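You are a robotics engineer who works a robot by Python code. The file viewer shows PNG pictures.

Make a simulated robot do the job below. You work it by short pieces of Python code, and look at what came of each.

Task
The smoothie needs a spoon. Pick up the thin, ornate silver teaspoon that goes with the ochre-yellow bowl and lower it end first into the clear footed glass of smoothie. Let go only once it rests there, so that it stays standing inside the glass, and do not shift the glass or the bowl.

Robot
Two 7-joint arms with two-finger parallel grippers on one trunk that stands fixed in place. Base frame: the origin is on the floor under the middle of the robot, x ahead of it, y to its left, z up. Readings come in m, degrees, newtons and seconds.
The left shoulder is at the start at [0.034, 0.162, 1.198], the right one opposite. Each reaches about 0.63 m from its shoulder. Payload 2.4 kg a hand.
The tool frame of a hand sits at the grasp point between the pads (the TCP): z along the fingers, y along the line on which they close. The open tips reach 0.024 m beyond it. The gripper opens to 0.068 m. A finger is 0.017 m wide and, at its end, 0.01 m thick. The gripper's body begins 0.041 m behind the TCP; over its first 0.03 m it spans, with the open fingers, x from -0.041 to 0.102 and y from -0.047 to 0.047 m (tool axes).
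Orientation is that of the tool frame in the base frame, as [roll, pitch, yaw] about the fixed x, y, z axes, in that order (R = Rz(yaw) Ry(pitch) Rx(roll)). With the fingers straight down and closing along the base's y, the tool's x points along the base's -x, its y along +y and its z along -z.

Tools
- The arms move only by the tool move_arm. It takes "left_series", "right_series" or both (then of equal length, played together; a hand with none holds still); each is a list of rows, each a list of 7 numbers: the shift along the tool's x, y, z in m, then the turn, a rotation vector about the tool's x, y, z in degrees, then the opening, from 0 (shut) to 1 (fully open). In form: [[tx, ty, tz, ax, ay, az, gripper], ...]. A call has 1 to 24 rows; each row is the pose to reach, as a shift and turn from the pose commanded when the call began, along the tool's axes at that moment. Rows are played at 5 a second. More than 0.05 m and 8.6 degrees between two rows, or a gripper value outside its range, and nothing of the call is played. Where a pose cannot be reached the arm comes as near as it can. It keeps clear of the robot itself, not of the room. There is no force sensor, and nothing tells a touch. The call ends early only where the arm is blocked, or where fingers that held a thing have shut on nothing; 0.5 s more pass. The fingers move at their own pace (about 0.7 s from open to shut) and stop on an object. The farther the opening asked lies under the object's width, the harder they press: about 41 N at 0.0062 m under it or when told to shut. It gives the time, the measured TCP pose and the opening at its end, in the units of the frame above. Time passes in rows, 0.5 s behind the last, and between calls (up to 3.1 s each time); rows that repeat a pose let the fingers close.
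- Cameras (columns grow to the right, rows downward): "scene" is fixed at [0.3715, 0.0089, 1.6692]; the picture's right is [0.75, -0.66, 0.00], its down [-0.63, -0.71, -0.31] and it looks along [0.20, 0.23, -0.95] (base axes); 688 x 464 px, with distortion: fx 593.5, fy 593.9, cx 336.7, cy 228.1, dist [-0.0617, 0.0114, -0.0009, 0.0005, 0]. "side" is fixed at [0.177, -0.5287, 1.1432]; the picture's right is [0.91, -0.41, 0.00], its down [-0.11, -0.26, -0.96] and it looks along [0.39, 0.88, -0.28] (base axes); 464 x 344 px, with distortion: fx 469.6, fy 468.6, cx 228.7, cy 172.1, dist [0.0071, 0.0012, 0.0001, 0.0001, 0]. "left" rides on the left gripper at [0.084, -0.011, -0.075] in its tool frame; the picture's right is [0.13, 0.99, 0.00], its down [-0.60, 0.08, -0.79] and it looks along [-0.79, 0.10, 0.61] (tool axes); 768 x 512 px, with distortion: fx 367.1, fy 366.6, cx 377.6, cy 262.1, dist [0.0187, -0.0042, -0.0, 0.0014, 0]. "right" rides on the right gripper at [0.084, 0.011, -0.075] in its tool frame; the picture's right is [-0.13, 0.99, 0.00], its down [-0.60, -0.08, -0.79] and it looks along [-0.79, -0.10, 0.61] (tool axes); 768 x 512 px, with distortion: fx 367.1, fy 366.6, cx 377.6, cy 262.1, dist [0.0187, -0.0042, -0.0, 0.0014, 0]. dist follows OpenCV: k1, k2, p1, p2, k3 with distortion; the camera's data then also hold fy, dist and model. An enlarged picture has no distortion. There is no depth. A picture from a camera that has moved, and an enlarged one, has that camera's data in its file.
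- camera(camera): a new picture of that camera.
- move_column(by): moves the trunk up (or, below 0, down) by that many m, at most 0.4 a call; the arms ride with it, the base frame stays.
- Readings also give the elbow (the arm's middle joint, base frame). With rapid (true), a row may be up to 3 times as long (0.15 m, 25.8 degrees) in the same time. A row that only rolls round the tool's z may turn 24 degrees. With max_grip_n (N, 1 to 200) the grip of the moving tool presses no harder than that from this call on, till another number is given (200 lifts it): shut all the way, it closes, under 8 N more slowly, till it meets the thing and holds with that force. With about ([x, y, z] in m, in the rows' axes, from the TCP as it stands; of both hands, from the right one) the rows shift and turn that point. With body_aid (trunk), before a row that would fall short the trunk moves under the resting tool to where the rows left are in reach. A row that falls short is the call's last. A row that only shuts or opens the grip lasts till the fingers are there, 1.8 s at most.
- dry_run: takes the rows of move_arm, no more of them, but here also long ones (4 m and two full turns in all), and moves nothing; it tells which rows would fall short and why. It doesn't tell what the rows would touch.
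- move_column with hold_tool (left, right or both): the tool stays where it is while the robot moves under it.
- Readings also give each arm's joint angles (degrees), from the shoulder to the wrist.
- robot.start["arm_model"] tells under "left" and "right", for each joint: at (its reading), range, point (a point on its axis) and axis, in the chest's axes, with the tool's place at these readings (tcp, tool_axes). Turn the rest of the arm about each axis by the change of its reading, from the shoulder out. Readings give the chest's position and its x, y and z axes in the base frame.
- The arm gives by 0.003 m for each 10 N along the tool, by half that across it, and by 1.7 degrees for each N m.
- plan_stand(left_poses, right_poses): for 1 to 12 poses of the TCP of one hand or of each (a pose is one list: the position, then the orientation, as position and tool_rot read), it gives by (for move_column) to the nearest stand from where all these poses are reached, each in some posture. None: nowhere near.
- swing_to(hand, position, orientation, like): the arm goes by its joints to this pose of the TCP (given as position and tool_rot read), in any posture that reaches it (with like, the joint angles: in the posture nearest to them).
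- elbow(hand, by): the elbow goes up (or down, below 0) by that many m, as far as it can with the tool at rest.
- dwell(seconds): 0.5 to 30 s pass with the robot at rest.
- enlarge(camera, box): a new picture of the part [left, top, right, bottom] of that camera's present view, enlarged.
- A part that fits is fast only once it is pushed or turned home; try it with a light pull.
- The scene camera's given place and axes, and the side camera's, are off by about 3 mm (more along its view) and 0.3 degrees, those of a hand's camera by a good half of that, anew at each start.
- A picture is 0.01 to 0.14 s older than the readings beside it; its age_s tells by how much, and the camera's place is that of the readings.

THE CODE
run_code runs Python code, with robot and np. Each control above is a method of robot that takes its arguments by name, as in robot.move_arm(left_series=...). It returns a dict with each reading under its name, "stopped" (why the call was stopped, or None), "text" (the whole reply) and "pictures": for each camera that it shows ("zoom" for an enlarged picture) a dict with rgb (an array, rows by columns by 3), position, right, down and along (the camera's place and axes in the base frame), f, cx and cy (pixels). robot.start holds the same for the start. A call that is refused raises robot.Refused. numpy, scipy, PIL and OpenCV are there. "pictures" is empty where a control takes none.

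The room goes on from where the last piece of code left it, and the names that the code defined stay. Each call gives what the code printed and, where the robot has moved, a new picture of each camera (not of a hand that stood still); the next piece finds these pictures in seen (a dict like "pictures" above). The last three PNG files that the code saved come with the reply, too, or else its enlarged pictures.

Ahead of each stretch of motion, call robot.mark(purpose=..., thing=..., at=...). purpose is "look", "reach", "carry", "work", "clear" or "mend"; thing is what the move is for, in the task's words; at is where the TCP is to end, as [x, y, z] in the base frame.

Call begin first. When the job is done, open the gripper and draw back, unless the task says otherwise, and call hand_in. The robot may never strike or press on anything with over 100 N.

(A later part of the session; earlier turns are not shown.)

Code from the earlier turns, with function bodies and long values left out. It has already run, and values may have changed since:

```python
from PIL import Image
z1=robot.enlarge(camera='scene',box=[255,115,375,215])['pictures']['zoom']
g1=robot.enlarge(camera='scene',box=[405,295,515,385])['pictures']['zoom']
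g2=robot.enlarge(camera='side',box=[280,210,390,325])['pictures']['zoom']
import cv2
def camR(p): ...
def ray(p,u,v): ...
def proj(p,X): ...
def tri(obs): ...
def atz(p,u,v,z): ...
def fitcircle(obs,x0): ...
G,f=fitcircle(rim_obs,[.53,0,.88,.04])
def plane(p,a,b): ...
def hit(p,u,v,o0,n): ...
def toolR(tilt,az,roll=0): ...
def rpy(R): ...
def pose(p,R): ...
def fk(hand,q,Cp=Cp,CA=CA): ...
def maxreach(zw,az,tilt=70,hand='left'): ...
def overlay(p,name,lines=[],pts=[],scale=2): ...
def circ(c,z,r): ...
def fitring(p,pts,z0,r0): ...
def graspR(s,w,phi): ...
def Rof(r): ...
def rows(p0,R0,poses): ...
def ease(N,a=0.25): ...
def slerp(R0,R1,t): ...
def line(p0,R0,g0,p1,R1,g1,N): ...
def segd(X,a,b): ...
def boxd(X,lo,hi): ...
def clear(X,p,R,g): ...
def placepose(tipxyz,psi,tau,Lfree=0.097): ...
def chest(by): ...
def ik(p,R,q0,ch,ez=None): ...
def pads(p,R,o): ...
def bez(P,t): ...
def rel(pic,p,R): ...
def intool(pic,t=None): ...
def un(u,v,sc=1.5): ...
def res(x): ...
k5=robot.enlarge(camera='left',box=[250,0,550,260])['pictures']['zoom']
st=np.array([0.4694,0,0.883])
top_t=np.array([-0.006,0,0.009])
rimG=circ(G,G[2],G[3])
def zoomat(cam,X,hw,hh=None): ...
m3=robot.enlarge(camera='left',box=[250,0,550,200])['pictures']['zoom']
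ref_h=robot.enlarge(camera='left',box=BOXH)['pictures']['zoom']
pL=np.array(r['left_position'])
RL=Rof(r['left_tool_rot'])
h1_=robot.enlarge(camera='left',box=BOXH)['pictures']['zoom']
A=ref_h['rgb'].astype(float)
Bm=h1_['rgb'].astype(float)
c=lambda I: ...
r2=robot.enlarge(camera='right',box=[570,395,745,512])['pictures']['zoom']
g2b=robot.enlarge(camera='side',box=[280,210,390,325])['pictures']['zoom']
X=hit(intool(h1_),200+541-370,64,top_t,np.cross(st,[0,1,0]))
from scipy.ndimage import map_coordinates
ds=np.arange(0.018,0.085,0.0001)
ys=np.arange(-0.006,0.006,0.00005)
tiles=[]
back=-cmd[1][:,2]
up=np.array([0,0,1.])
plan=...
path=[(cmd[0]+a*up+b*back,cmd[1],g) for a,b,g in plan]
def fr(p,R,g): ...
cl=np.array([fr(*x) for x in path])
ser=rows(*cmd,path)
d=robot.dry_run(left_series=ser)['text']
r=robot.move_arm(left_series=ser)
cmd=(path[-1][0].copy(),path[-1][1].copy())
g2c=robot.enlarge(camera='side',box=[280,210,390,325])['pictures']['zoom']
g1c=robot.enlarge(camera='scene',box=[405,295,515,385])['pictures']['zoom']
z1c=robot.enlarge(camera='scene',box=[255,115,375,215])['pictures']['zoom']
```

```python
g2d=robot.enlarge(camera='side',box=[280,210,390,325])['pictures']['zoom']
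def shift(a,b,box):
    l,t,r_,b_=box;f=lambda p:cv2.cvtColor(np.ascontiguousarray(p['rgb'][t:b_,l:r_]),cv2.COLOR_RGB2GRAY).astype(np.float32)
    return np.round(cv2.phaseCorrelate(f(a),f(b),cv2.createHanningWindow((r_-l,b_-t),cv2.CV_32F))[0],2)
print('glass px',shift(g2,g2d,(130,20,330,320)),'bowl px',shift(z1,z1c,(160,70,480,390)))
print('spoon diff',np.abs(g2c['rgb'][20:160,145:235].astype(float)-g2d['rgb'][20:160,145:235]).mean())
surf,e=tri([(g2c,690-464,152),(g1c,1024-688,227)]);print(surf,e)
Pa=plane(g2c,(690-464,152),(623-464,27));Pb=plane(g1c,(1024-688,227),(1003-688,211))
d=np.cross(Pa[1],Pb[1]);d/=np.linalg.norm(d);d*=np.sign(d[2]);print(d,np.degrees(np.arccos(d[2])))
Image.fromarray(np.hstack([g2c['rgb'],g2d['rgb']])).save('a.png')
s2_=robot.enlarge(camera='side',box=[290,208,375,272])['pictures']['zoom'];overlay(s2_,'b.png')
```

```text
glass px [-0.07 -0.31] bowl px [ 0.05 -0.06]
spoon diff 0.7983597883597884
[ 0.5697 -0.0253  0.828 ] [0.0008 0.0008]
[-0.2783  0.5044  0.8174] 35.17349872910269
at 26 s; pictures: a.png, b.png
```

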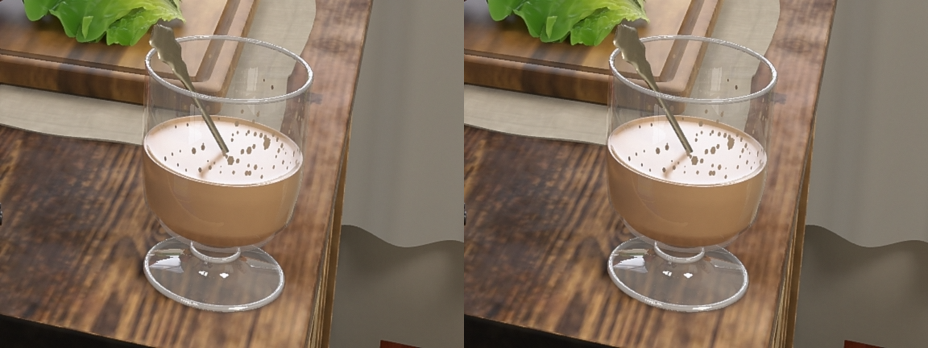

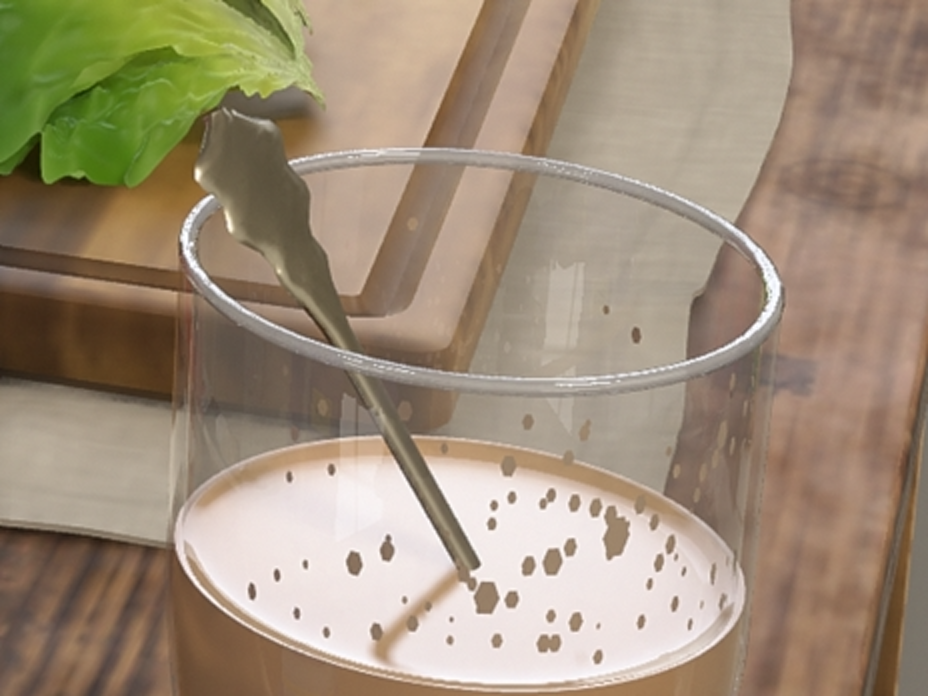

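Request:
hand_in()

```text
Handed in.
```

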